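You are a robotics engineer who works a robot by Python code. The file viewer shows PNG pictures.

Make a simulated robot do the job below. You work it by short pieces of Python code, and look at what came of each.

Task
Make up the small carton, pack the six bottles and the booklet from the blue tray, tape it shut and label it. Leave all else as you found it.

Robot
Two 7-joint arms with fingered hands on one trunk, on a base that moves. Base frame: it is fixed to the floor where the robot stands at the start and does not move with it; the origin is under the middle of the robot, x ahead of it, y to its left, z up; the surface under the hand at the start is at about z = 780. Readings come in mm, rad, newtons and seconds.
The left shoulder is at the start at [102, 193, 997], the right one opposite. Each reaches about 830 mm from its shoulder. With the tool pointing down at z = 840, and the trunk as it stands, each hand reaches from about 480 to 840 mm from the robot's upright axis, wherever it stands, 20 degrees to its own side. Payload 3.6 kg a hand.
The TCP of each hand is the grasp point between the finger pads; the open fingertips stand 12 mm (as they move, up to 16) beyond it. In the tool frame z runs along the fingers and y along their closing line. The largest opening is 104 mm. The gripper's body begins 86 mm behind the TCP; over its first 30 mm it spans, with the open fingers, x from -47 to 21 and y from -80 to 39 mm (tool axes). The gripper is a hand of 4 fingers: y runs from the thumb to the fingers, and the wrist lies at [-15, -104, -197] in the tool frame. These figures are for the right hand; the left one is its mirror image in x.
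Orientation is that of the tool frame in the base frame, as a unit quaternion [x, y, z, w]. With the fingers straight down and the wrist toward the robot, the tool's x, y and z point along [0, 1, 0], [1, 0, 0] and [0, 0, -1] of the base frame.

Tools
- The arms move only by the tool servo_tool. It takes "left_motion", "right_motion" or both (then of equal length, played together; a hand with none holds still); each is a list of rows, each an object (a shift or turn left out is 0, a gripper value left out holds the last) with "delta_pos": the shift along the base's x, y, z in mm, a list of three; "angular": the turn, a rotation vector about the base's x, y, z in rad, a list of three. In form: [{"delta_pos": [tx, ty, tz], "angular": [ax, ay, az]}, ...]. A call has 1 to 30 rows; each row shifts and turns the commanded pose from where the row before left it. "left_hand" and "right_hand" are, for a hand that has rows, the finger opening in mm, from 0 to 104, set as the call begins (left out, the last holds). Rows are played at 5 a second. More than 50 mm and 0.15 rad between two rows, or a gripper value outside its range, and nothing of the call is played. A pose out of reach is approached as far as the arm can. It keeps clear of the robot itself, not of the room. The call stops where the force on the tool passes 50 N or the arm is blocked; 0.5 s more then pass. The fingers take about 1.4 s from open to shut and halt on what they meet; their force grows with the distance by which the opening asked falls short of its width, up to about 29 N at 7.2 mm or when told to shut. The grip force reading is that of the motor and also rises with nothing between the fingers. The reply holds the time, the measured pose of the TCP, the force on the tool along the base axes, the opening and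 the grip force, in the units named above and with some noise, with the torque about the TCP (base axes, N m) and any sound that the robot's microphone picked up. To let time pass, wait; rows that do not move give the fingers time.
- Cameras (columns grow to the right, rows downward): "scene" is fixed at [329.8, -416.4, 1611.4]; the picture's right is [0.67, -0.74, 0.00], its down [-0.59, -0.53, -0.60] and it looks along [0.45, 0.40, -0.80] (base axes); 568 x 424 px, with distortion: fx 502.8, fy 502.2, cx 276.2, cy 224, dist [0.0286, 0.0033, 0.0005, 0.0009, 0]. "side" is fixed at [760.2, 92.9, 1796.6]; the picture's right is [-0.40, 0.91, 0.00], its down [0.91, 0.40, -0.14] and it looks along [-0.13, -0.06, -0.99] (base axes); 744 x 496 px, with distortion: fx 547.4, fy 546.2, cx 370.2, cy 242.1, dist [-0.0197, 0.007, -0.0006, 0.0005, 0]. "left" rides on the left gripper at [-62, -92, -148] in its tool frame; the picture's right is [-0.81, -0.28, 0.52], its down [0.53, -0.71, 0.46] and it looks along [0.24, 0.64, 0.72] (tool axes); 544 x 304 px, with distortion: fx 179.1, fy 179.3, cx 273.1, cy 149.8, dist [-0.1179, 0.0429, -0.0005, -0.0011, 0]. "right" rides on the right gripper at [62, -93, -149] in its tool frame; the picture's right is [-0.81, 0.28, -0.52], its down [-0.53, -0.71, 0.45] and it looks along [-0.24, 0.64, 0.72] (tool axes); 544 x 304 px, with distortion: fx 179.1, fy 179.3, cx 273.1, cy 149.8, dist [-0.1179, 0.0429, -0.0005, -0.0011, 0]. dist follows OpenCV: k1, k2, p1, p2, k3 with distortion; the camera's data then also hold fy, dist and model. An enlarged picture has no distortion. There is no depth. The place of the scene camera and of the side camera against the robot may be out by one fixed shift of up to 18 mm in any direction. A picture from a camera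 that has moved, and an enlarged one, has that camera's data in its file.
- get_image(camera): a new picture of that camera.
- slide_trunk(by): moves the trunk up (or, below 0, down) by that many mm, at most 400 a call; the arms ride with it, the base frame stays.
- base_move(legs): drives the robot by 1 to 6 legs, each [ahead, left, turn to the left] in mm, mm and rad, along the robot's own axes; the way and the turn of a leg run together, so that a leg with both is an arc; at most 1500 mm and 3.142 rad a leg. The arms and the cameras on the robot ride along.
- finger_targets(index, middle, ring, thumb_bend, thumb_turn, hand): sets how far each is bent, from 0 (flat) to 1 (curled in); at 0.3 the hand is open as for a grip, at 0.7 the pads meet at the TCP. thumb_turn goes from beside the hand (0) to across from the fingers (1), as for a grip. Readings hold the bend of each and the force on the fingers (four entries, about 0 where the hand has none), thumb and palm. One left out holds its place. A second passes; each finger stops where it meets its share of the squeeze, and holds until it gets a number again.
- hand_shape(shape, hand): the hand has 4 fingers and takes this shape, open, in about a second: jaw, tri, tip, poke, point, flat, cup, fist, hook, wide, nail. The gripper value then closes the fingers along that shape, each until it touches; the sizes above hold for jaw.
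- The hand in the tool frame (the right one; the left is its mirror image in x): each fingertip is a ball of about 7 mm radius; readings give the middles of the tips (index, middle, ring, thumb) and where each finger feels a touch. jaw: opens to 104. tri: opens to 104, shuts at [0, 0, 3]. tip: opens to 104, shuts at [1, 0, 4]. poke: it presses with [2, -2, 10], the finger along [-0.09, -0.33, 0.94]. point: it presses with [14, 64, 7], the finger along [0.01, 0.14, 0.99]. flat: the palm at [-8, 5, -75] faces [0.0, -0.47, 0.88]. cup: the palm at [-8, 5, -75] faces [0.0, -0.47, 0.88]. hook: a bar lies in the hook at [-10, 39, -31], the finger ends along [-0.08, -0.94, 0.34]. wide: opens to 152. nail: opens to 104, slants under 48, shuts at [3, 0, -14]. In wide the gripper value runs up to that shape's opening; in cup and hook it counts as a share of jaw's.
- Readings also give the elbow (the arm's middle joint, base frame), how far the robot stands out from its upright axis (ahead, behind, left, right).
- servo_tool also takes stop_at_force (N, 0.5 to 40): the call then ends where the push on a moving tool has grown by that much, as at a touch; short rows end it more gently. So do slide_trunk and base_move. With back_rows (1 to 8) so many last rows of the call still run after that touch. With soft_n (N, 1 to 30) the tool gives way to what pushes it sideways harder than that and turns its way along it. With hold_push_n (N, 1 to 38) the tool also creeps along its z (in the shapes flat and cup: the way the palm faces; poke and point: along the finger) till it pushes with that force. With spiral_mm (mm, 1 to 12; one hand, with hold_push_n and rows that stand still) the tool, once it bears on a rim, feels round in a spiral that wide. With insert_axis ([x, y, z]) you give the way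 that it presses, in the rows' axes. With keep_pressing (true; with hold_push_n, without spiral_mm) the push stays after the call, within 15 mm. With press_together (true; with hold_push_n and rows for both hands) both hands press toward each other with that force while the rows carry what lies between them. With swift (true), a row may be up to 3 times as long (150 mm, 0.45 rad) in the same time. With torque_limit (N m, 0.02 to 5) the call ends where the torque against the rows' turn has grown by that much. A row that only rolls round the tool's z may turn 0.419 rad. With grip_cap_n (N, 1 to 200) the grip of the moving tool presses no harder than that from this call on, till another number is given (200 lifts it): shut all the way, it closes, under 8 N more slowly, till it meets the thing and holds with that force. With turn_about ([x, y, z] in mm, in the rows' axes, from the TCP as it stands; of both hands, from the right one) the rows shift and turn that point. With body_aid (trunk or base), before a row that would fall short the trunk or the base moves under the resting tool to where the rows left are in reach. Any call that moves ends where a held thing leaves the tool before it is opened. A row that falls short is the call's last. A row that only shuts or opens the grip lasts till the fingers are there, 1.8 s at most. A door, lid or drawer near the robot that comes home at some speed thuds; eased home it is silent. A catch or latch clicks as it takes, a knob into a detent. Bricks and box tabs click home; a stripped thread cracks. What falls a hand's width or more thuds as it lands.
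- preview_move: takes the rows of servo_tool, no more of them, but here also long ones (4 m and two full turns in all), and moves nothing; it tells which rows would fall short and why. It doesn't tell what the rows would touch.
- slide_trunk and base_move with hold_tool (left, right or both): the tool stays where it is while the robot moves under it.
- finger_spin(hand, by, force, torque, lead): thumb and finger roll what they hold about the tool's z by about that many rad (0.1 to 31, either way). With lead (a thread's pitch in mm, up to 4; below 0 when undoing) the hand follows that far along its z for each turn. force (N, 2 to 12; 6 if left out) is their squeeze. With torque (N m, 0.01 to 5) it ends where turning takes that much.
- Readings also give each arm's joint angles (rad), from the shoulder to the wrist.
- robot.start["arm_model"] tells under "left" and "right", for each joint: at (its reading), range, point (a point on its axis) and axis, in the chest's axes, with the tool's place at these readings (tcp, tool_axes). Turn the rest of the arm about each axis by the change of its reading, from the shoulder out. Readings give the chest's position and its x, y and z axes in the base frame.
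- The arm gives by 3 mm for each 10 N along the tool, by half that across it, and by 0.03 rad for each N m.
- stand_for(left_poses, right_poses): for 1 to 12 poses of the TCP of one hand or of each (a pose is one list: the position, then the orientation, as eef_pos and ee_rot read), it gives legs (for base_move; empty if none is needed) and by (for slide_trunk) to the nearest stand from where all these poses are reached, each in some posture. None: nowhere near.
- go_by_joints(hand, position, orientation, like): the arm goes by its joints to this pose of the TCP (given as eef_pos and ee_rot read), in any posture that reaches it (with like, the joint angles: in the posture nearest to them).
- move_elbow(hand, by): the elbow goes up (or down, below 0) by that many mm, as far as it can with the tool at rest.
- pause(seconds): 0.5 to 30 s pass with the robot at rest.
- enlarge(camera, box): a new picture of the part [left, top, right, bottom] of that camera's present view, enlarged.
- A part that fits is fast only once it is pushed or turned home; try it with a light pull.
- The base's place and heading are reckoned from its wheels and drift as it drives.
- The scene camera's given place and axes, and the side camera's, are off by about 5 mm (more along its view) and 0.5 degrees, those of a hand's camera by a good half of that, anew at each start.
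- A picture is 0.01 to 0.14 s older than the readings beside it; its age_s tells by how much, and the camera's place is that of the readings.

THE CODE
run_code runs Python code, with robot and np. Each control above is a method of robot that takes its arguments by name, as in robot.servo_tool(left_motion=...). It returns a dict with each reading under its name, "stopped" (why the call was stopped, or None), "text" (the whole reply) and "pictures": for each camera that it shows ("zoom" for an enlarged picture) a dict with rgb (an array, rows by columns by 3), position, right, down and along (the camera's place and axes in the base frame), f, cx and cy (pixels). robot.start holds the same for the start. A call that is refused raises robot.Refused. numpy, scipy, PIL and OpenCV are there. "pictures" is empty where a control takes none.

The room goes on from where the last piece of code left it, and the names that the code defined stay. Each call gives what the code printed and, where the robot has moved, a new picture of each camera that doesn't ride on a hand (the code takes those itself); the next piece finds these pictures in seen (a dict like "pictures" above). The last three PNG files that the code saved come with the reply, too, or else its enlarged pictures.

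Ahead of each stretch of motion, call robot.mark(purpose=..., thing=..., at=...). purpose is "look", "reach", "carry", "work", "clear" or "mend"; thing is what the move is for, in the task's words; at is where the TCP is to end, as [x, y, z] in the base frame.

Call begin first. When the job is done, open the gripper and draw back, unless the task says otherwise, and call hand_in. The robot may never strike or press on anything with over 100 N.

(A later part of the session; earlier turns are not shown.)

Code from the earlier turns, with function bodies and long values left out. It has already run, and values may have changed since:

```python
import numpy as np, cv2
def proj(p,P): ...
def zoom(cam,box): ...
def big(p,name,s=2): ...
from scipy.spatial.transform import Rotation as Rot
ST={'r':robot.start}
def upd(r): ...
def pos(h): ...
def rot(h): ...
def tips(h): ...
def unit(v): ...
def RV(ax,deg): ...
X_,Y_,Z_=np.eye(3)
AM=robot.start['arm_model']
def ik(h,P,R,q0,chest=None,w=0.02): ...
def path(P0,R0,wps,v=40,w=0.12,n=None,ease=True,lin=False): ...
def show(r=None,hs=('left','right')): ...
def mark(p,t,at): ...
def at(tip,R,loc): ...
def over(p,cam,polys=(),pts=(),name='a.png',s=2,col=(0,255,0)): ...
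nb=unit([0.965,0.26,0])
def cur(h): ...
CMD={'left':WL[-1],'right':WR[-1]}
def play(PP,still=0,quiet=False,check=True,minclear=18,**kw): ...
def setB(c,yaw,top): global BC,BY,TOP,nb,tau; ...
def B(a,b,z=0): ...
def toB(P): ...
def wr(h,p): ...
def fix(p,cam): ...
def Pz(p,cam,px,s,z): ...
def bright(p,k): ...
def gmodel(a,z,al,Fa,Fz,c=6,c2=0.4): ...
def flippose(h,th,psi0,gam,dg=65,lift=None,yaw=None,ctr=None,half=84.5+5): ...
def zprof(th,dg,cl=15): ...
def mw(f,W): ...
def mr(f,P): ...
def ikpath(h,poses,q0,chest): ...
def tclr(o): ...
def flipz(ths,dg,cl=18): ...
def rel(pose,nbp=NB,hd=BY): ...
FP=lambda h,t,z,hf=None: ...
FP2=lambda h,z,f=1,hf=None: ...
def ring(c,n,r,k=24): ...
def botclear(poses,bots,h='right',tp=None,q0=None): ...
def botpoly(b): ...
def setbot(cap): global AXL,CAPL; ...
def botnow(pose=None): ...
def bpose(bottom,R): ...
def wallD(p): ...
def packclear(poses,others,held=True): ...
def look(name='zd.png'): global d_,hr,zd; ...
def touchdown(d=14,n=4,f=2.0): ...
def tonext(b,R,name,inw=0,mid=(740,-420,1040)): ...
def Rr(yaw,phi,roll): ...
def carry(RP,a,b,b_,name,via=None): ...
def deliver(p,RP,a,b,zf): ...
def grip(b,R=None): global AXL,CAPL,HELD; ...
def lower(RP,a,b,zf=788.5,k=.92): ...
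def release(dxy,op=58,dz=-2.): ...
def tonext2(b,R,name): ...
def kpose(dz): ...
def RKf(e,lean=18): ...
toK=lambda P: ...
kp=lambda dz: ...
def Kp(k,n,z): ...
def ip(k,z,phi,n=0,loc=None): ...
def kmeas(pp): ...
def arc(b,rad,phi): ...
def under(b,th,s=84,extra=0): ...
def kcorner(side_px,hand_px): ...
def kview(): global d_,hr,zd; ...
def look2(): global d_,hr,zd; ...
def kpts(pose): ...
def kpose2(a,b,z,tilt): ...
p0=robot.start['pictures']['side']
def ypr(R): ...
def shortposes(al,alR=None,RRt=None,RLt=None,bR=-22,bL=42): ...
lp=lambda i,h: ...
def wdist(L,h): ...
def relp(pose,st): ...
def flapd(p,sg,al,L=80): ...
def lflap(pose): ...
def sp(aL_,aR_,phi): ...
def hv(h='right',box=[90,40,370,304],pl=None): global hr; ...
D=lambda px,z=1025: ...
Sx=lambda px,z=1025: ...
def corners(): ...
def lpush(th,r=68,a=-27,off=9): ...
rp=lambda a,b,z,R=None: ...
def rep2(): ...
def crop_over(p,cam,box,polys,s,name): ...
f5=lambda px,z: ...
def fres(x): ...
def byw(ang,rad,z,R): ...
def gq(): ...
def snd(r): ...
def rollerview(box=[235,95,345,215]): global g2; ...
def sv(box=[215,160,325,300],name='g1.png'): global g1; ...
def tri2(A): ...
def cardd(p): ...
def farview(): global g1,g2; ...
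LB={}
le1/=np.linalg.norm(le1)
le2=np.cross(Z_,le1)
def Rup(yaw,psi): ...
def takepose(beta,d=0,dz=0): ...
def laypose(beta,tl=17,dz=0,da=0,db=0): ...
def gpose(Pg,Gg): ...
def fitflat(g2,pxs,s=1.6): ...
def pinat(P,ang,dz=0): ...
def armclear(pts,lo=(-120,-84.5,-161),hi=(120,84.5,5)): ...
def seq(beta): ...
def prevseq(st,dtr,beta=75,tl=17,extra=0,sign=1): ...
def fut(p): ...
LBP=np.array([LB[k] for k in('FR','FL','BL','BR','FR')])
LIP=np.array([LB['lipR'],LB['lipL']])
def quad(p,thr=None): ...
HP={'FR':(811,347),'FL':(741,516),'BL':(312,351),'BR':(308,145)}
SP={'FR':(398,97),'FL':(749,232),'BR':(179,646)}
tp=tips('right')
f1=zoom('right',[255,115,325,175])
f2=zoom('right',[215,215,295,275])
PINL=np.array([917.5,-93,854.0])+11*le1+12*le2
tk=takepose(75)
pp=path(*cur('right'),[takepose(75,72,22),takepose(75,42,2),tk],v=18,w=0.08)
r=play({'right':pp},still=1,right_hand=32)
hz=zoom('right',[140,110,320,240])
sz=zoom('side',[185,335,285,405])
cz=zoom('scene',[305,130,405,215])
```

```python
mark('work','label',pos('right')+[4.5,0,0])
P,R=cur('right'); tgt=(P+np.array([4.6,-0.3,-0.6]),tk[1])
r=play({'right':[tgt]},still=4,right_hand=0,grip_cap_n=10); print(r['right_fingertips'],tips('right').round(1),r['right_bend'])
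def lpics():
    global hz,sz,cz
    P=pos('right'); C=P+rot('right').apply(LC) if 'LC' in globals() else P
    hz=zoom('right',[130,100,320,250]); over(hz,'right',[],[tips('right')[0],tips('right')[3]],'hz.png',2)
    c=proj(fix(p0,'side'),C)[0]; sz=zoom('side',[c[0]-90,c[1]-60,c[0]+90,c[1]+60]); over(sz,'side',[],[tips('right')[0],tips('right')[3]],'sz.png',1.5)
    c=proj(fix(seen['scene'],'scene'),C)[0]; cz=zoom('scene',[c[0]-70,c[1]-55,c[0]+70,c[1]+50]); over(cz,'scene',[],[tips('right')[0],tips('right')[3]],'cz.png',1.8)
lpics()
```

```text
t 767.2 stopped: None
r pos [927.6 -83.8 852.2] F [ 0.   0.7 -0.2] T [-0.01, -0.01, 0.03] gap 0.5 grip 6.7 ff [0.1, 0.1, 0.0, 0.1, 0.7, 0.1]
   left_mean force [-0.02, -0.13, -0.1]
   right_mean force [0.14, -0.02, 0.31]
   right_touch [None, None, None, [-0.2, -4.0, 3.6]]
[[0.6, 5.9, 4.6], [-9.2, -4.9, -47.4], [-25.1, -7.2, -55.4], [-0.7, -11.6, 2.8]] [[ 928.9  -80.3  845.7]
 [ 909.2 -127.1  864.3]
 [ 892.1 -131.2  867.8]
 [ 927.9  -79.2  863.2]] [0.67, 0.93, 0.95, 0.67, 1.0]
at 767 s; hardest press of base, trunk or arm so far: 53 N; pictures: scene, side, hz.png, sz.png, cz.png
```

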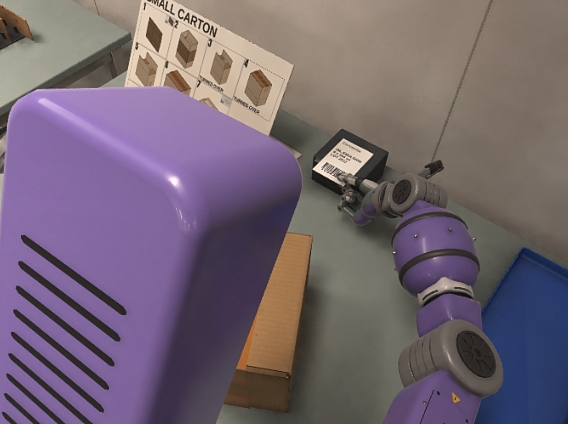

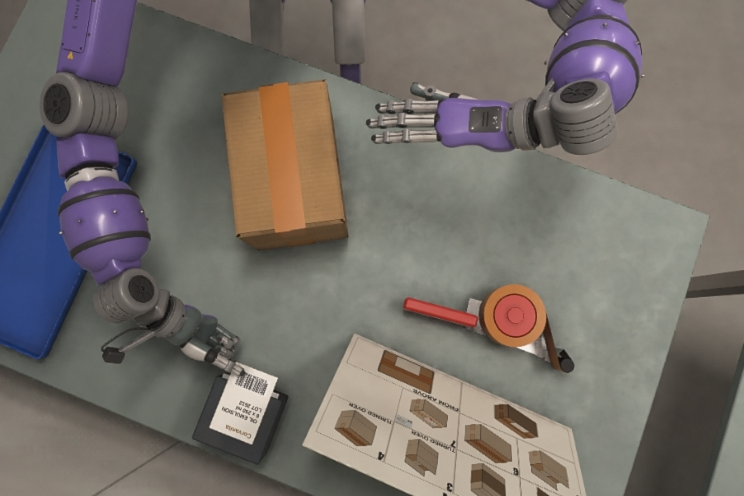

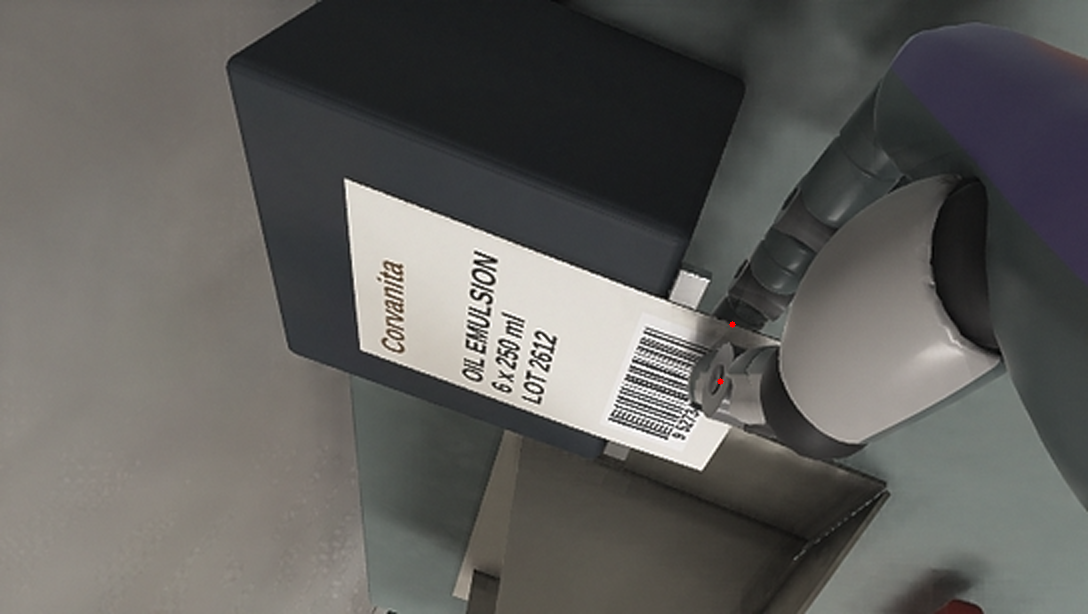

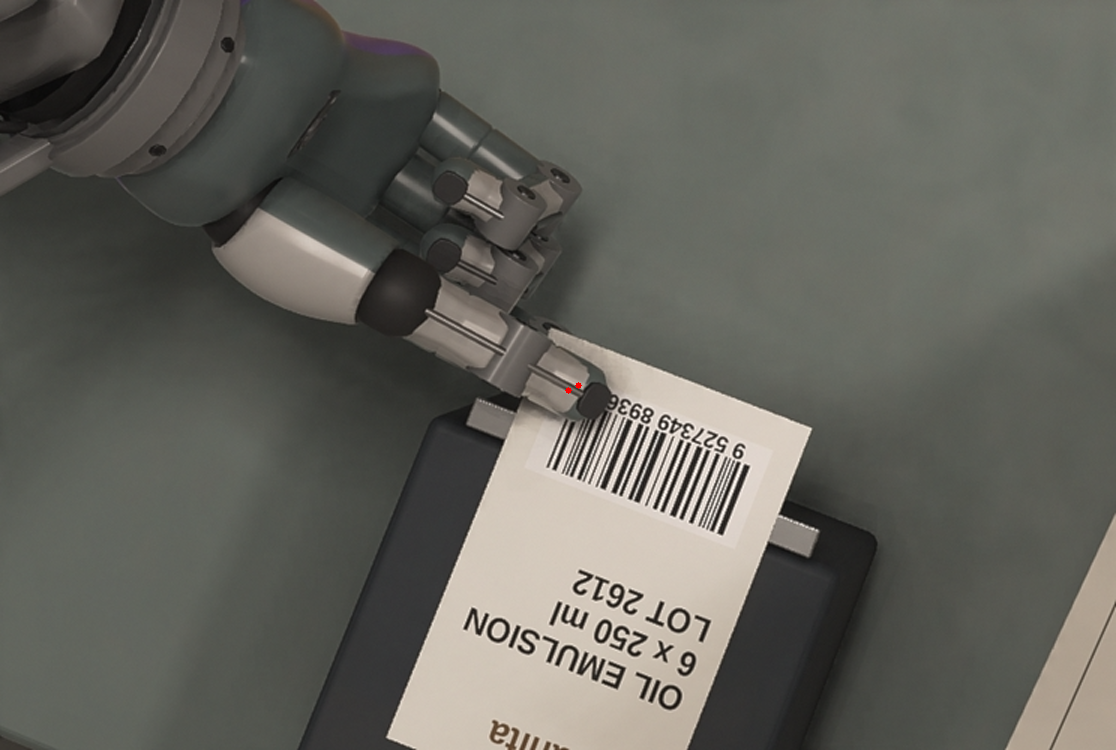

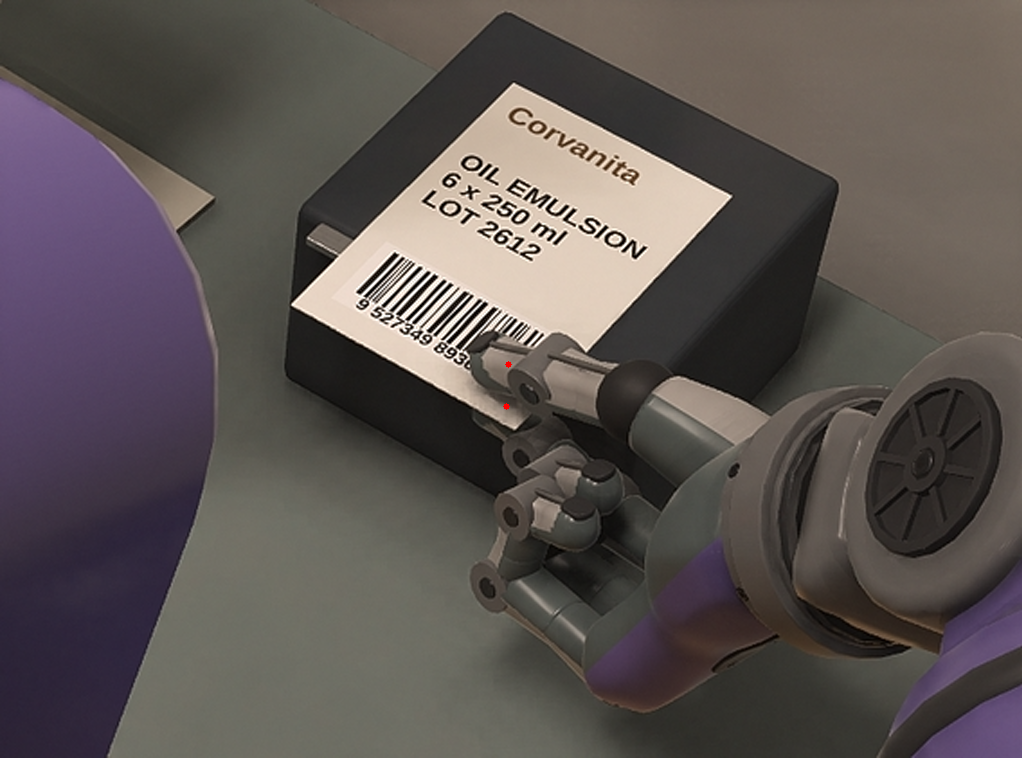

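```python
r=upd(robot.pause(seconds=0.5)); show(r,('right',)); print(r['right_fingertips'],tips('right').round(1),r['right_bend'])
```

```text
t 767.7 stopped: None
r pos [926.3 -82.4 854.2] F [ 0.3 -0.7  4.5] T [0.02, 0.01, -0.02] gap 0.0 grip 9.8 ff [6.7, 0.0, 0.0, 0.1, 11.4, 0.0]
   left_mean force [-0.05, -0.29, -0.11]
   right_mean force [0.71, 0.77, 3.2]
   right_touch [[1.6, -0.6, 2.6], None, None, [-0.2, -2.1, 4.6]]
[[2.1, 3.1, 3.2], [-9.2, -4.1, -51.2], [-24.6, -7.5, -58.8], [-0.6, -7.4, 3.8]] [[ 928.9  -80.2  850.7]
 [ 907.1 -129.5  865.9]
 [ 890.6 -133.2  870.5]
 [ 926.7  -77.5  861. ]] [0.71, 0.95, 0.98, 0.7, 1.0]
at 768 s; hardest press of base, trunk or arm so far: 53 N; pictures: scene, side
```

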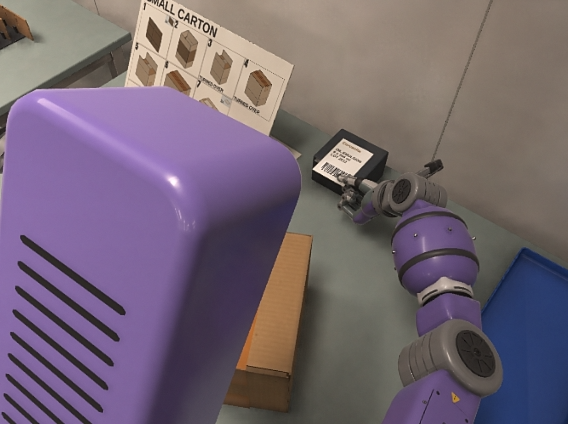

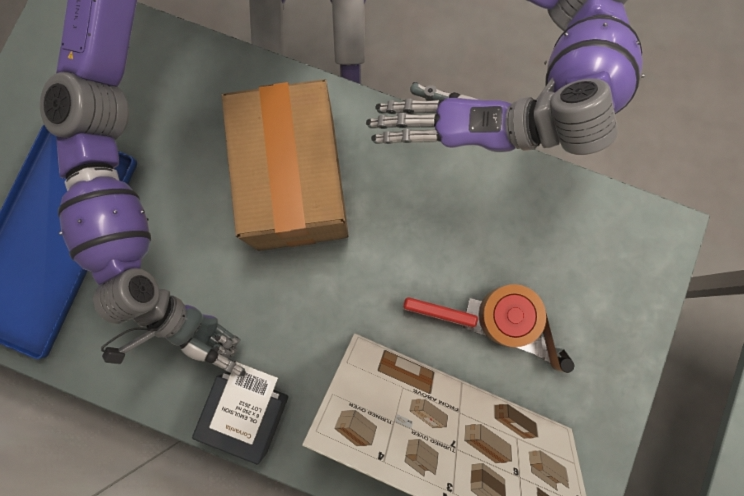

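```python
P,R=pos('right'),rot('right'); CMD.clear()
LAB0=(P.copy(),R)   # hand pose with the label still on the dispenser
mark('work','label',P-20*le1+5*Z_)
pp=[(P-d*le1+z*Z_,R) for d,z in((2,1.5),(6,2.3),(10,3),(15,4),(20,5))]
r=play({'right':pp},stop_at_force=9); print(r['right_fingertips'],r['text'][-300:]); snd(r)
lpics()
```

```text
t 768.9 stopped: stopped in row 4 (right hand): the force on the tool changed by as much as was asked; the commanded pose now lies on the row's line, as far along as the tool got
r pos [924.8 -84.1 853.9] F [ 0.2  0.5 -0.2] T [0.01, -0.01, 0.01] gap 0.0 grip 10.3 ff [7.1, 0.0, 0.0, 0.1, 6.2, 0.1]
   right_touch [[2.9, -2.0, 2.5], None, None, [1.5, 0.2, -0.3]]
   right off by [18.5 -0.5 -5.3] 0.3 deg
[[6.7, -0.8, 1.7], [-8.7, -2.7, -58.8], [-25.4, -3.4, -66.0], [-4.7, -1.3, 2.7]] 7875, 0.3056, -0.5351], [-0.3618, 0.9323, 0.0], [0.4989, 0.1936, 0.8448]]
hardest press of base, trunk or arm so far: 53 N
stops so far: 3
stopped in row 4 (right hand): the force on the tool changed by as much as was asked; the commanded pose now lies on the row's line, as far along as the tool got
at 769 s; hardest press of base, trunk or arm so far: 53 N; pictures: scene, side, hz.png, sz.png, cz.png
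```

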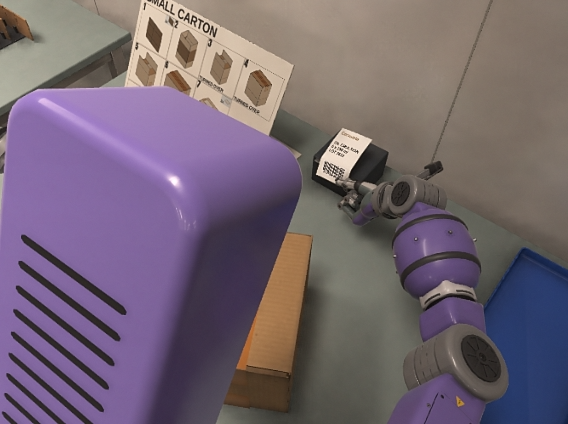

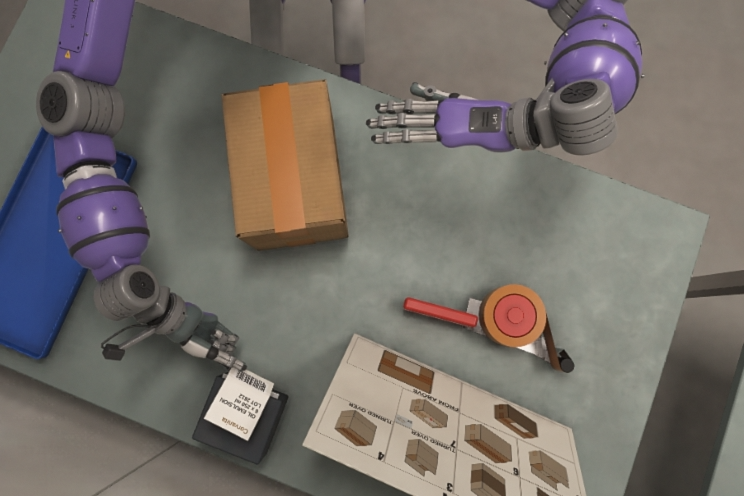

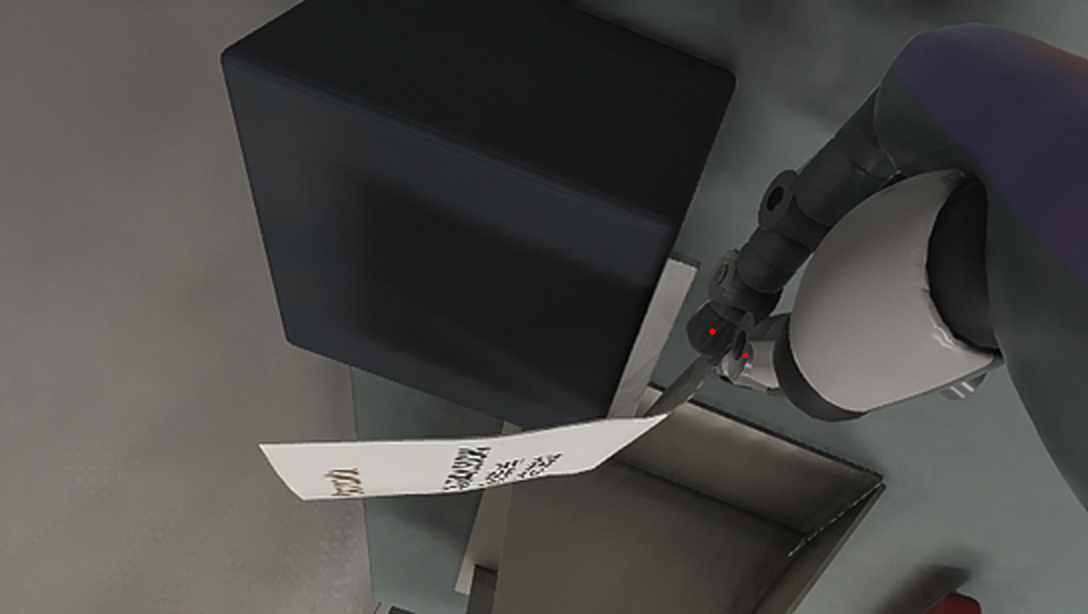

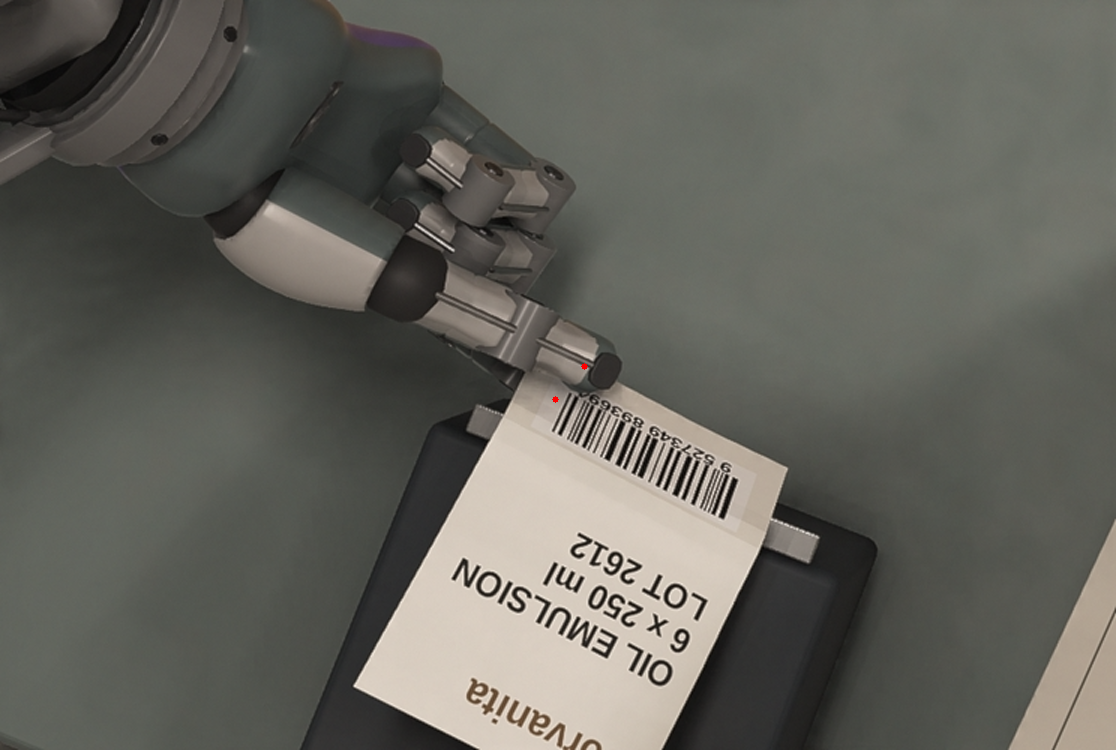

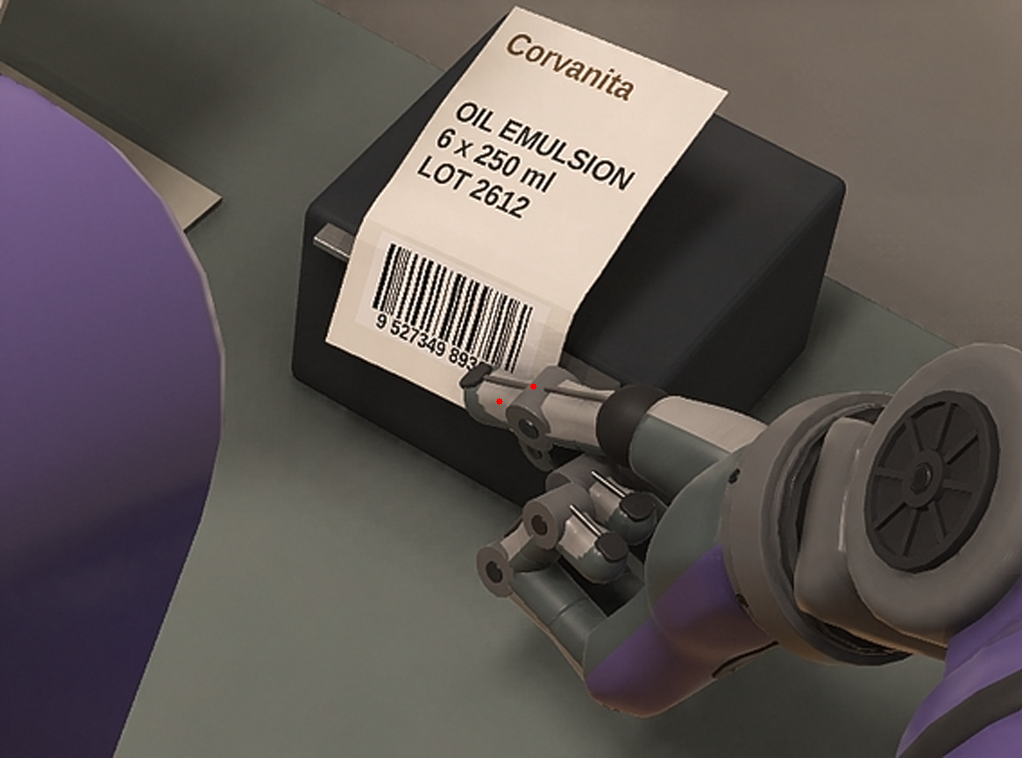

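```python
r=upd(robot.pause(seconds=0.5)); show(r,('right',)); print(r['right_fingertips'],r['right_bend'],r['right_joint angles'])
hz=zoom('right',[165,150,285,235]); big(hz,'hz.png',2.4)
sz=zoom('side',[180,350,310,450]); big(sz,'sz.png',1.6)
cz=zoom('scene',[300,120,400,200]); big(cz,'cz.png',2)
```

```text
t 769.4 stopped: None
r pos [922.8 -84.4 853.7] F [-0.4 -0.2  0. ] T [0.02, 0.01, 0.01] gap 0.0 grip 10.1 ff [11.4, 0.0, 0.0, 0.1, 11.2, 0.0]
   left_mean force [0.22, -0.08, 0.14]
   right_mean force [0.26, 0.13, -0.2]
   right_touch [[-0.7, -2.2, 0.0], None, None, [-0.9, 0.5, -4.4]]
[[4.0, -2.7, 2.4], [-8.7, -2.3, -58.5], [-25.4, -3.4, -66.0], [-6.8, 2.7, 0.6]] [0.72, 1.0, 1.0, 0.7, 1.0] [1.744, 0.353, -1.103, 0.855, 1.578, -0.932, 2.403]
at 769 s; hardest press of base, trunk or arm so far: 53 N; pictures: scene, side, hz.png, sz.png, cz.png
```

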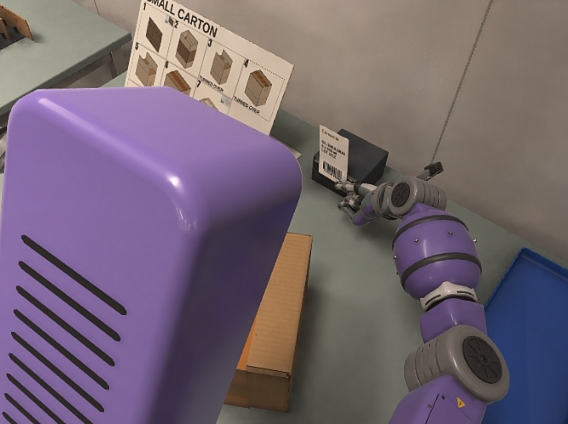

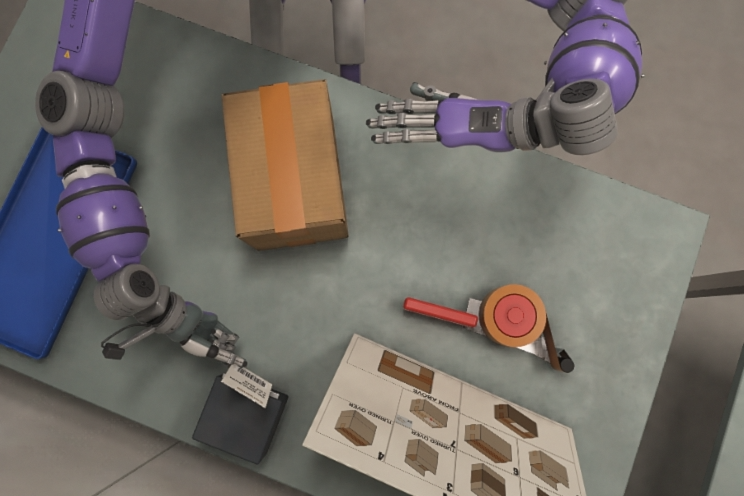

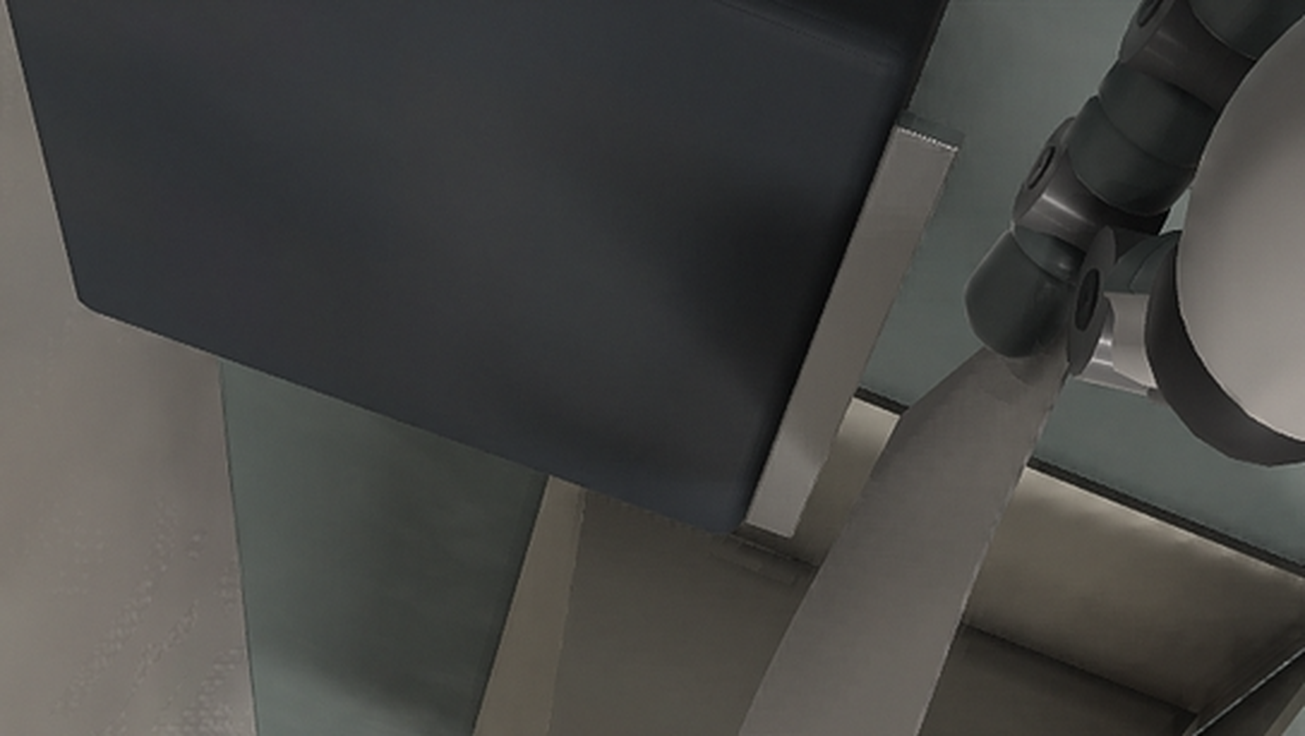

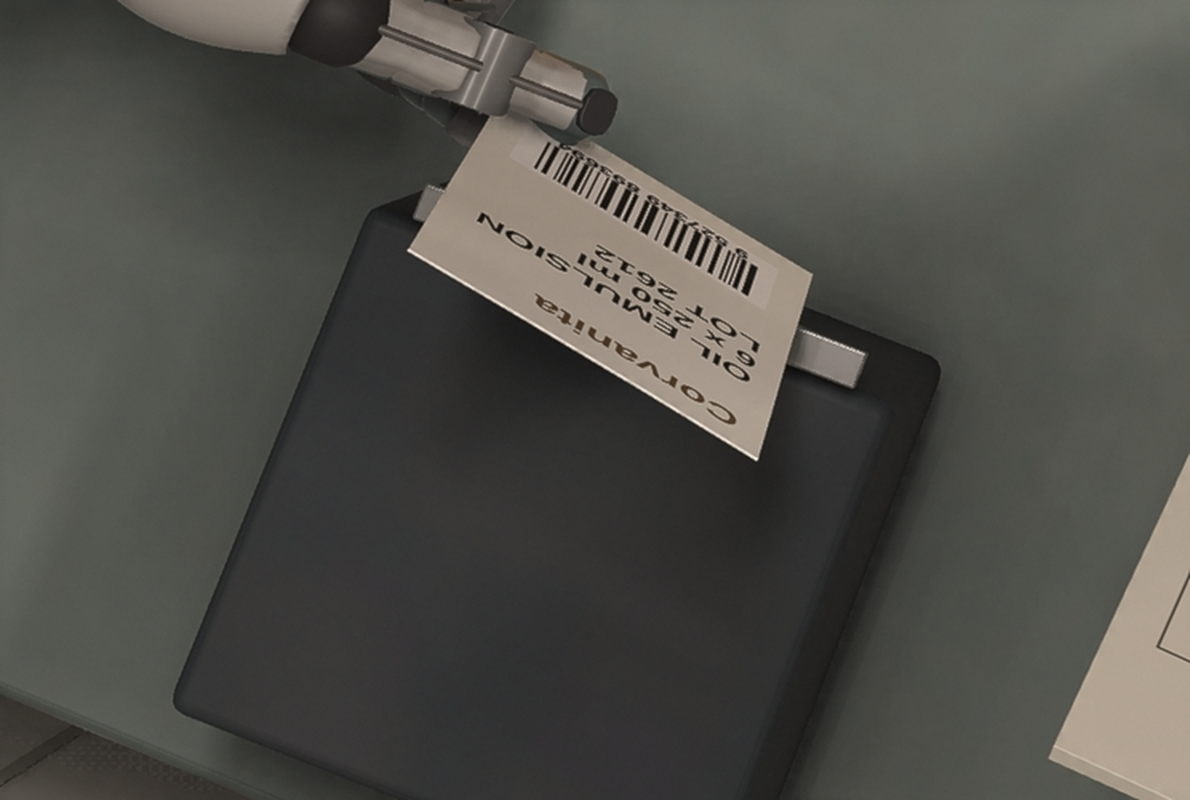

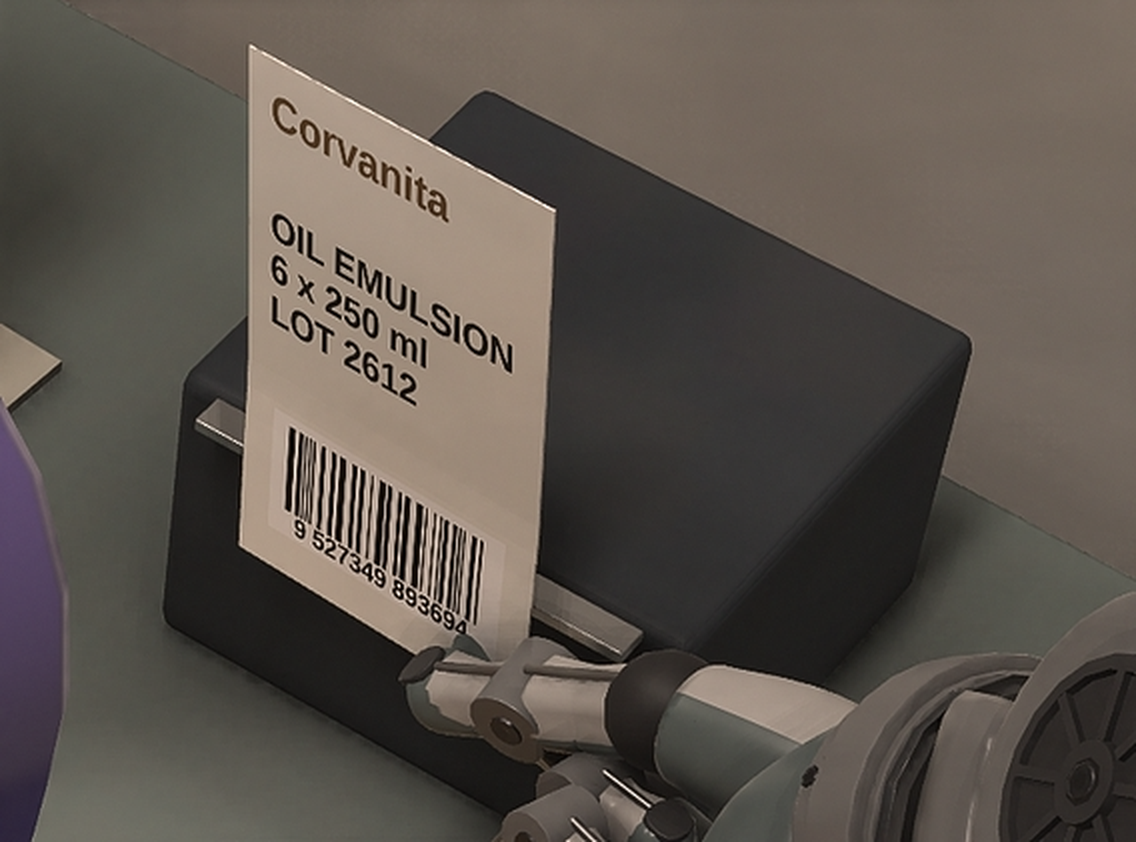

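```python
CS={'FL':((812,274),(240,546)),'BL':((757,459),(250,45)),'BR':((408,251),(555,208))}
LW={}
for k,(s_,c_) in CS.items():
    X,e=tri2([(sz,'side',1.6,s_),(cz,'scene',2,c_)]); LW[k]=X; print(k,X.round(1),e)
LW['FR']=LW['FL']+LW['BR']-LW['BL']; print(LW['FR'].round(1),np.linalg.norm(LW['BL']-LW['BR']),np.linalg.norm(LW['BL']-LW['FL']))
P,R=pos('right'),rot('right')
LT={k:R.inv().apply(v-P) for k,v in LW.items()}; print({k:v.round(1) for k,v in LT.items()})
u=unit(LW['BL']-LW['FL']); w_=unit(LW['BL']-LW['BR']); nn=unit(np.cross(u,w_)); print('len',u.round(2),'wid',w_.round(2),'n',nn.round(2),u@w_)
for nm,pt in(('index',tips('right')[0]),('thumb',tips('right')[3]),('ti',P+R.apply(ST['r']['right_touch'][0])),('tt',P+R.apply(ST['r']['right_touch'][3]))):
    d=pt-LW['FR']; print(nm,np.round([d@u,d@w_,d@nn],1))
hz2=zoom('right',[215,150,295,230]); over(hz2,'right',[[LW[k] for k in('FR','FL','BL','BR','FR')]],[tips('right')[0],tips('right')[3]],'hz.png',2.4)
cz2=zoom('scene',[325,172,365,202]); over(cz2,'scene',[[LW[k] for k in('FR','FL','BL','BR','FR')]],[tips('right')[0],tips('right')[3]],'cz.png',1.8)
sz2=zoom('side',[215,345,265,380]); over(sz2,'side',[[LW[k] for k in('FR','FL','BL','BR','FR')]],[tips('right')[0],tips('right')[3]],'sz.png',1.4)
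```

```text
FL [927.6 -22.1 839.2] [np.float64(0.7), np.float64(0.7)]
BL [942.1  -4.2 948.8] [np.float64(1.6), np.float64(1.6)]
BR [932.2 -78.2 961.7] [np.float64(1.0), np.float64(1.0)]
[917.7 -96.1 852.1] 75.7897964601156 112.03231574337684
{'FL': array([-8.4,  5.2, 63.4]), 'BL': array([   2. , -106.2,   67.5]), 'BR': array([   7.9, -108. ,   -8. ]), 'FR': array([ -2.5,   3.5, -12.1])}
len [0.1 0.2 1. ] wid [ 0.1  1.  -0.2] n [-1.   0.1  0.1] 0.0062796144234309355
index [ 7.3 13.8 -7. ]
thumb [ 0.8 13.   3.4]
ti [ 6.2 11.8 -2.2]
tt [ 3.4  7.5 -1.9]
at 769 s; hardest press of base, trunk or arm so far: 53 N; pictures: hz.png, cz.png, sz.png
```

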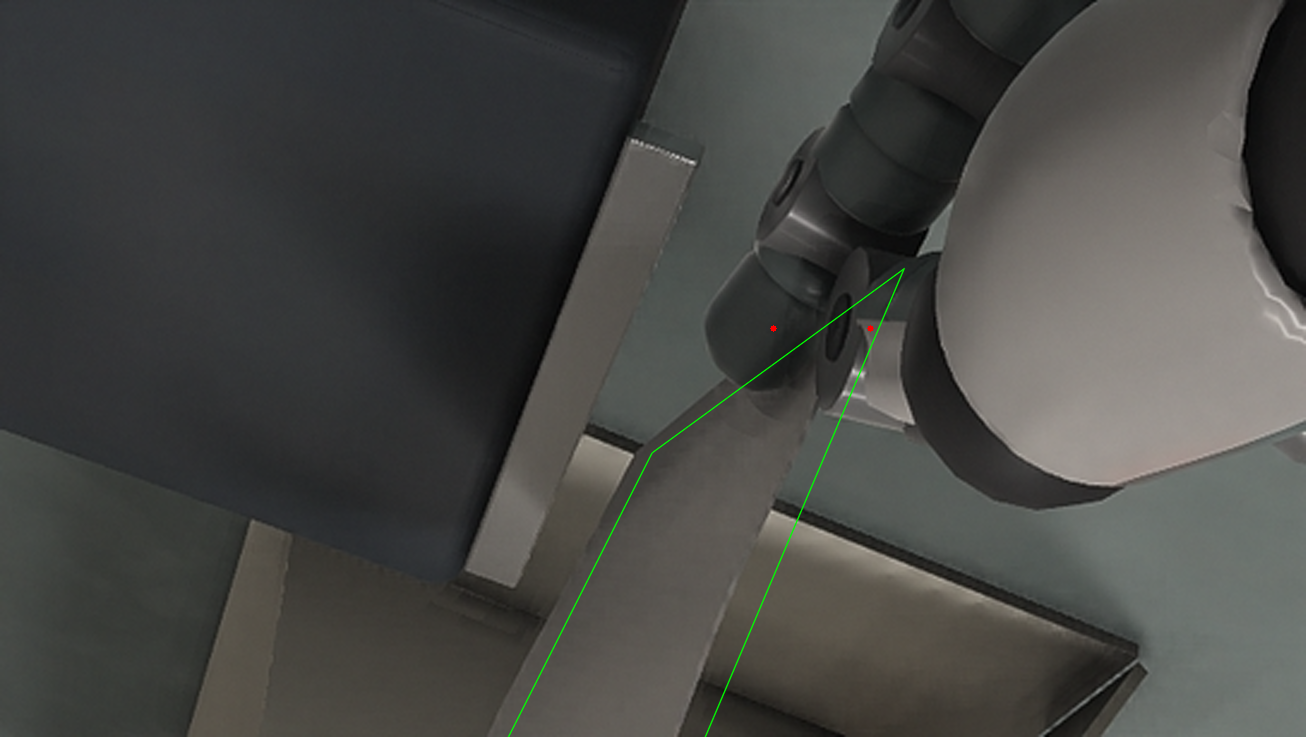

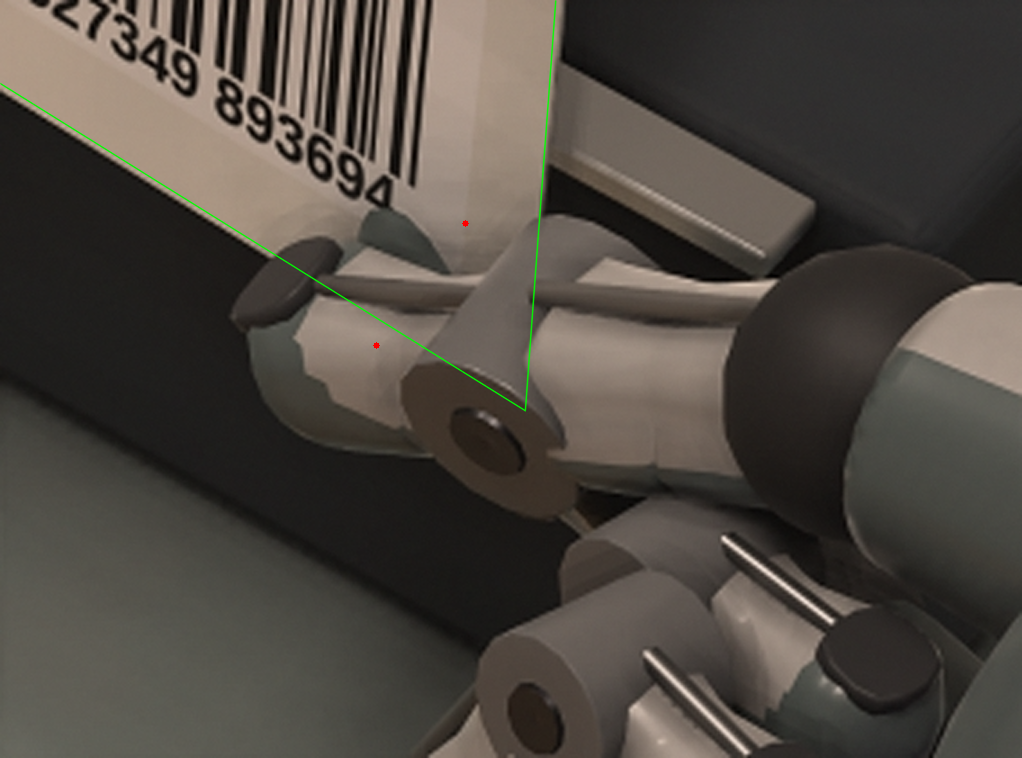

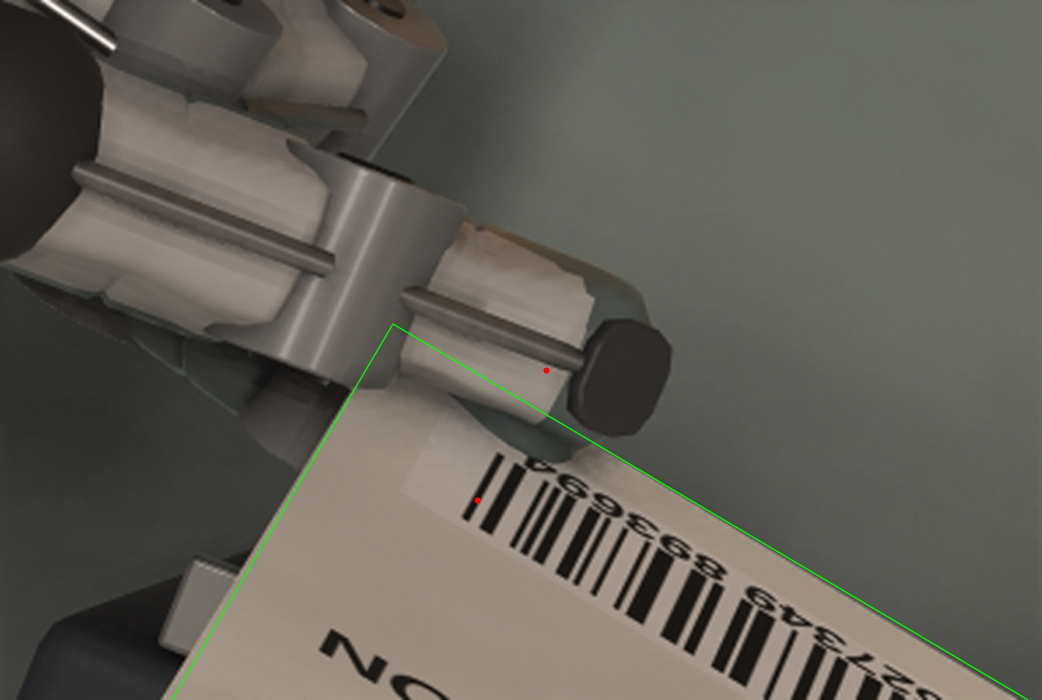

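```python
def labframe(LT):
    u=unit(LT['BL']-LT['FL']+LT['BR']-LT['FR']); w=unit(LT['FL']-LT['FR']+LT['BL']-LT['BR']); w=unit(w-(w@u)*u); return np.c_[u,w,np.cross(u,w)]
MT=labframe(LT); print(MT.round(2))
def lay2(gam=8,tl=10,dz=0,da=0,db=0):
    # label: length along the seam, far end pitched down by gam, free long edge down by tl; far-left corner at the carton top + dz
    Rl=RV(tau,-tl)*RV(nb,gam)*RV(Z_,BY); R=Rl*Rot.from_matrix(MT).inv()
    return at(B(56.5+da,-4+db,5+dz),R,LT['BL'])
q0=np.array(ST['r']['right_joint angles']); rg=np.array(AM['right']['range'])
def allsol(h,pose,chest=None,N=60):
    rg=np.array(AM[h]['range']); rs=np.random.RandomState(0); out=[]
    for i in range(N):
        q,e,a,pts=ik(h,*pose,rg[:,0]+rs.rand(7)*(rg[:,1]-rg[:,0]),chest,w=0.002)
        if e<2 and a<1 and not any(np.abs(q-x[0]).max()<0.35 for x in out): out.append((q,pts))
    return out
for gam,tl in((8,10),(0,15),(-15,15),(-30,10)):
    ps=lay2(gam,tl); print(gam,tl,'tcp',toB(ps[0]).round(0),'wrist',wr('right',ps).round(0))
    for q,pts in allsol('right',ps): print('    ',q.round(2),pts[3].round(0),armclear(pts))
```

```text
[[ 0.1 -0.1 -1. ]
 [-1.   0.  -0.1]
 [ 0.   1.  -0.1]]
8 10 tcp [-51. -65.  28.] wrist [ 760. -340. 1029.]
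     [ 1.9  0.9 -1.5  1.7 -0.3  1.5  0.1] [ 635. -599. 1052.] (128, 187)
     [ 1.3  0.6 -0.6  1.7  2.4 -1.8 -2.6] [ 599. -558.  929.] (128, 87)
     [ 1.6  0.8 -1.1  1.7 -0.5  1.6  0.3] [ 623. -592.  999.] (128, 157)
     [-0.8  2.4  1.   1.7 -0.   1.5 -0.2] [ 646. -577. 1148.] (128, 187)
0 15 tcp [-52. -67.  19.] wrist [ 752. -336. 1049.]
     [ 1.9  0.9 -1.4  1.8 -0.5  1.5  0.1] [ 636. -600. 1060.] (131, 207)
     [ 1.4  0.7 -0.7  1.8  2.4 -1.8 -2.6] [ 608. -566.  948.] (131, 106)
     [-0.7  2.3  1.   1.8 -0.1  1.4 -0.2] [ 643. -581. 1156.] (131, 207)
-15 15 tcp [-47. -74.  -8.] wrist [ 745. -341. 1045.]
     [ 1.9  0.9 -1.5  1.8 -0.6  1.5 -0.1] [ 633. -607. 1065.] (130, 203)
     [ 2.2  0.9 -1.8  1.8  2.7 -1.4  2.9] [ 638. -603. 1109.] (130, 203)
     [ 1.4  0.7 -0.7  1.8  2.2 -1.8 -2.9] [ 603. -572.  944.] (130, 102)
     [-0.8  2.3  1.1  1.8  2.8 -1.3  2.8] [ 640. -594. 1138.] (130, 203)
     [-0.7  2.3  1.   1.8 -0.3  1.3 -0.4] [ 640. -586. 1158.] (130, 203)
-30 10 tcp [-36. -77. -40.] wrist [ 743. -353. 1016.]
     [ 1.8  0.9 -1.4  1.8 -0.8  1.4 -0.4] [ 625. -616. 1043.] (125, 174)
     [ 2.   0.9 -1.6  1.8  2.5 -1.3  2.7] [ 630. -614. 1067.] (125, 174)
     [-0.9  2.3  1.1  1.8  2.7 -1.2  2.5] [ 638. -601. 1123.] (125, 174)
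     [-0.7  2.3  0.9  1.8 -0.3  1.2 -0.8] [ 641. -588. 1150.] (125, 174)
at 769 s; hardest press of base, trunk or arm so far: 53 N; pictures: none, as the robot has not moved
```

```python
mark('mend','label',pos('right'))
r=upd(robot.servo_tool(right_motion=[{'delta_pos':[0,0,0]}]*2,grip_cap_n=5)); show(r,('right',)); print(r['right_fingertips'],r['right_bend'])
cz=zoom('scene',[300,120,400,200]); big(cz,'cz.png',2)
```

```text
t 770.3 stopped: None
r pos [922.7 -84.2 853.7] F [-0.1 -0.1  0.7] T [0.02, 0.0, 0.0] gap 0.0 grip 5.2 ff [10.8, 0.0, 0.1, 0.0, 10.6, 0.0]
   left_mean force [-0.02, -0.02, -0.14]
   right_mean force [-0.08, 0.19, 0.0]
   right_touch [[-1.9, -2.4, 1.4], None, None, [-2.2, -0.2, -4.0]]
[[2.8, -1.5, 1.5], [-8.7, -2.3, -58.5], [-25.4, -3.4, -66.0], [-8.6, 1.4, 0.3]] [0.72, 1.0, 1.0, 0.7, 1.0]
at 770 s; hardest press of base, trunk or arm so far: 53 N; pictures: scene, side, cz.png
```

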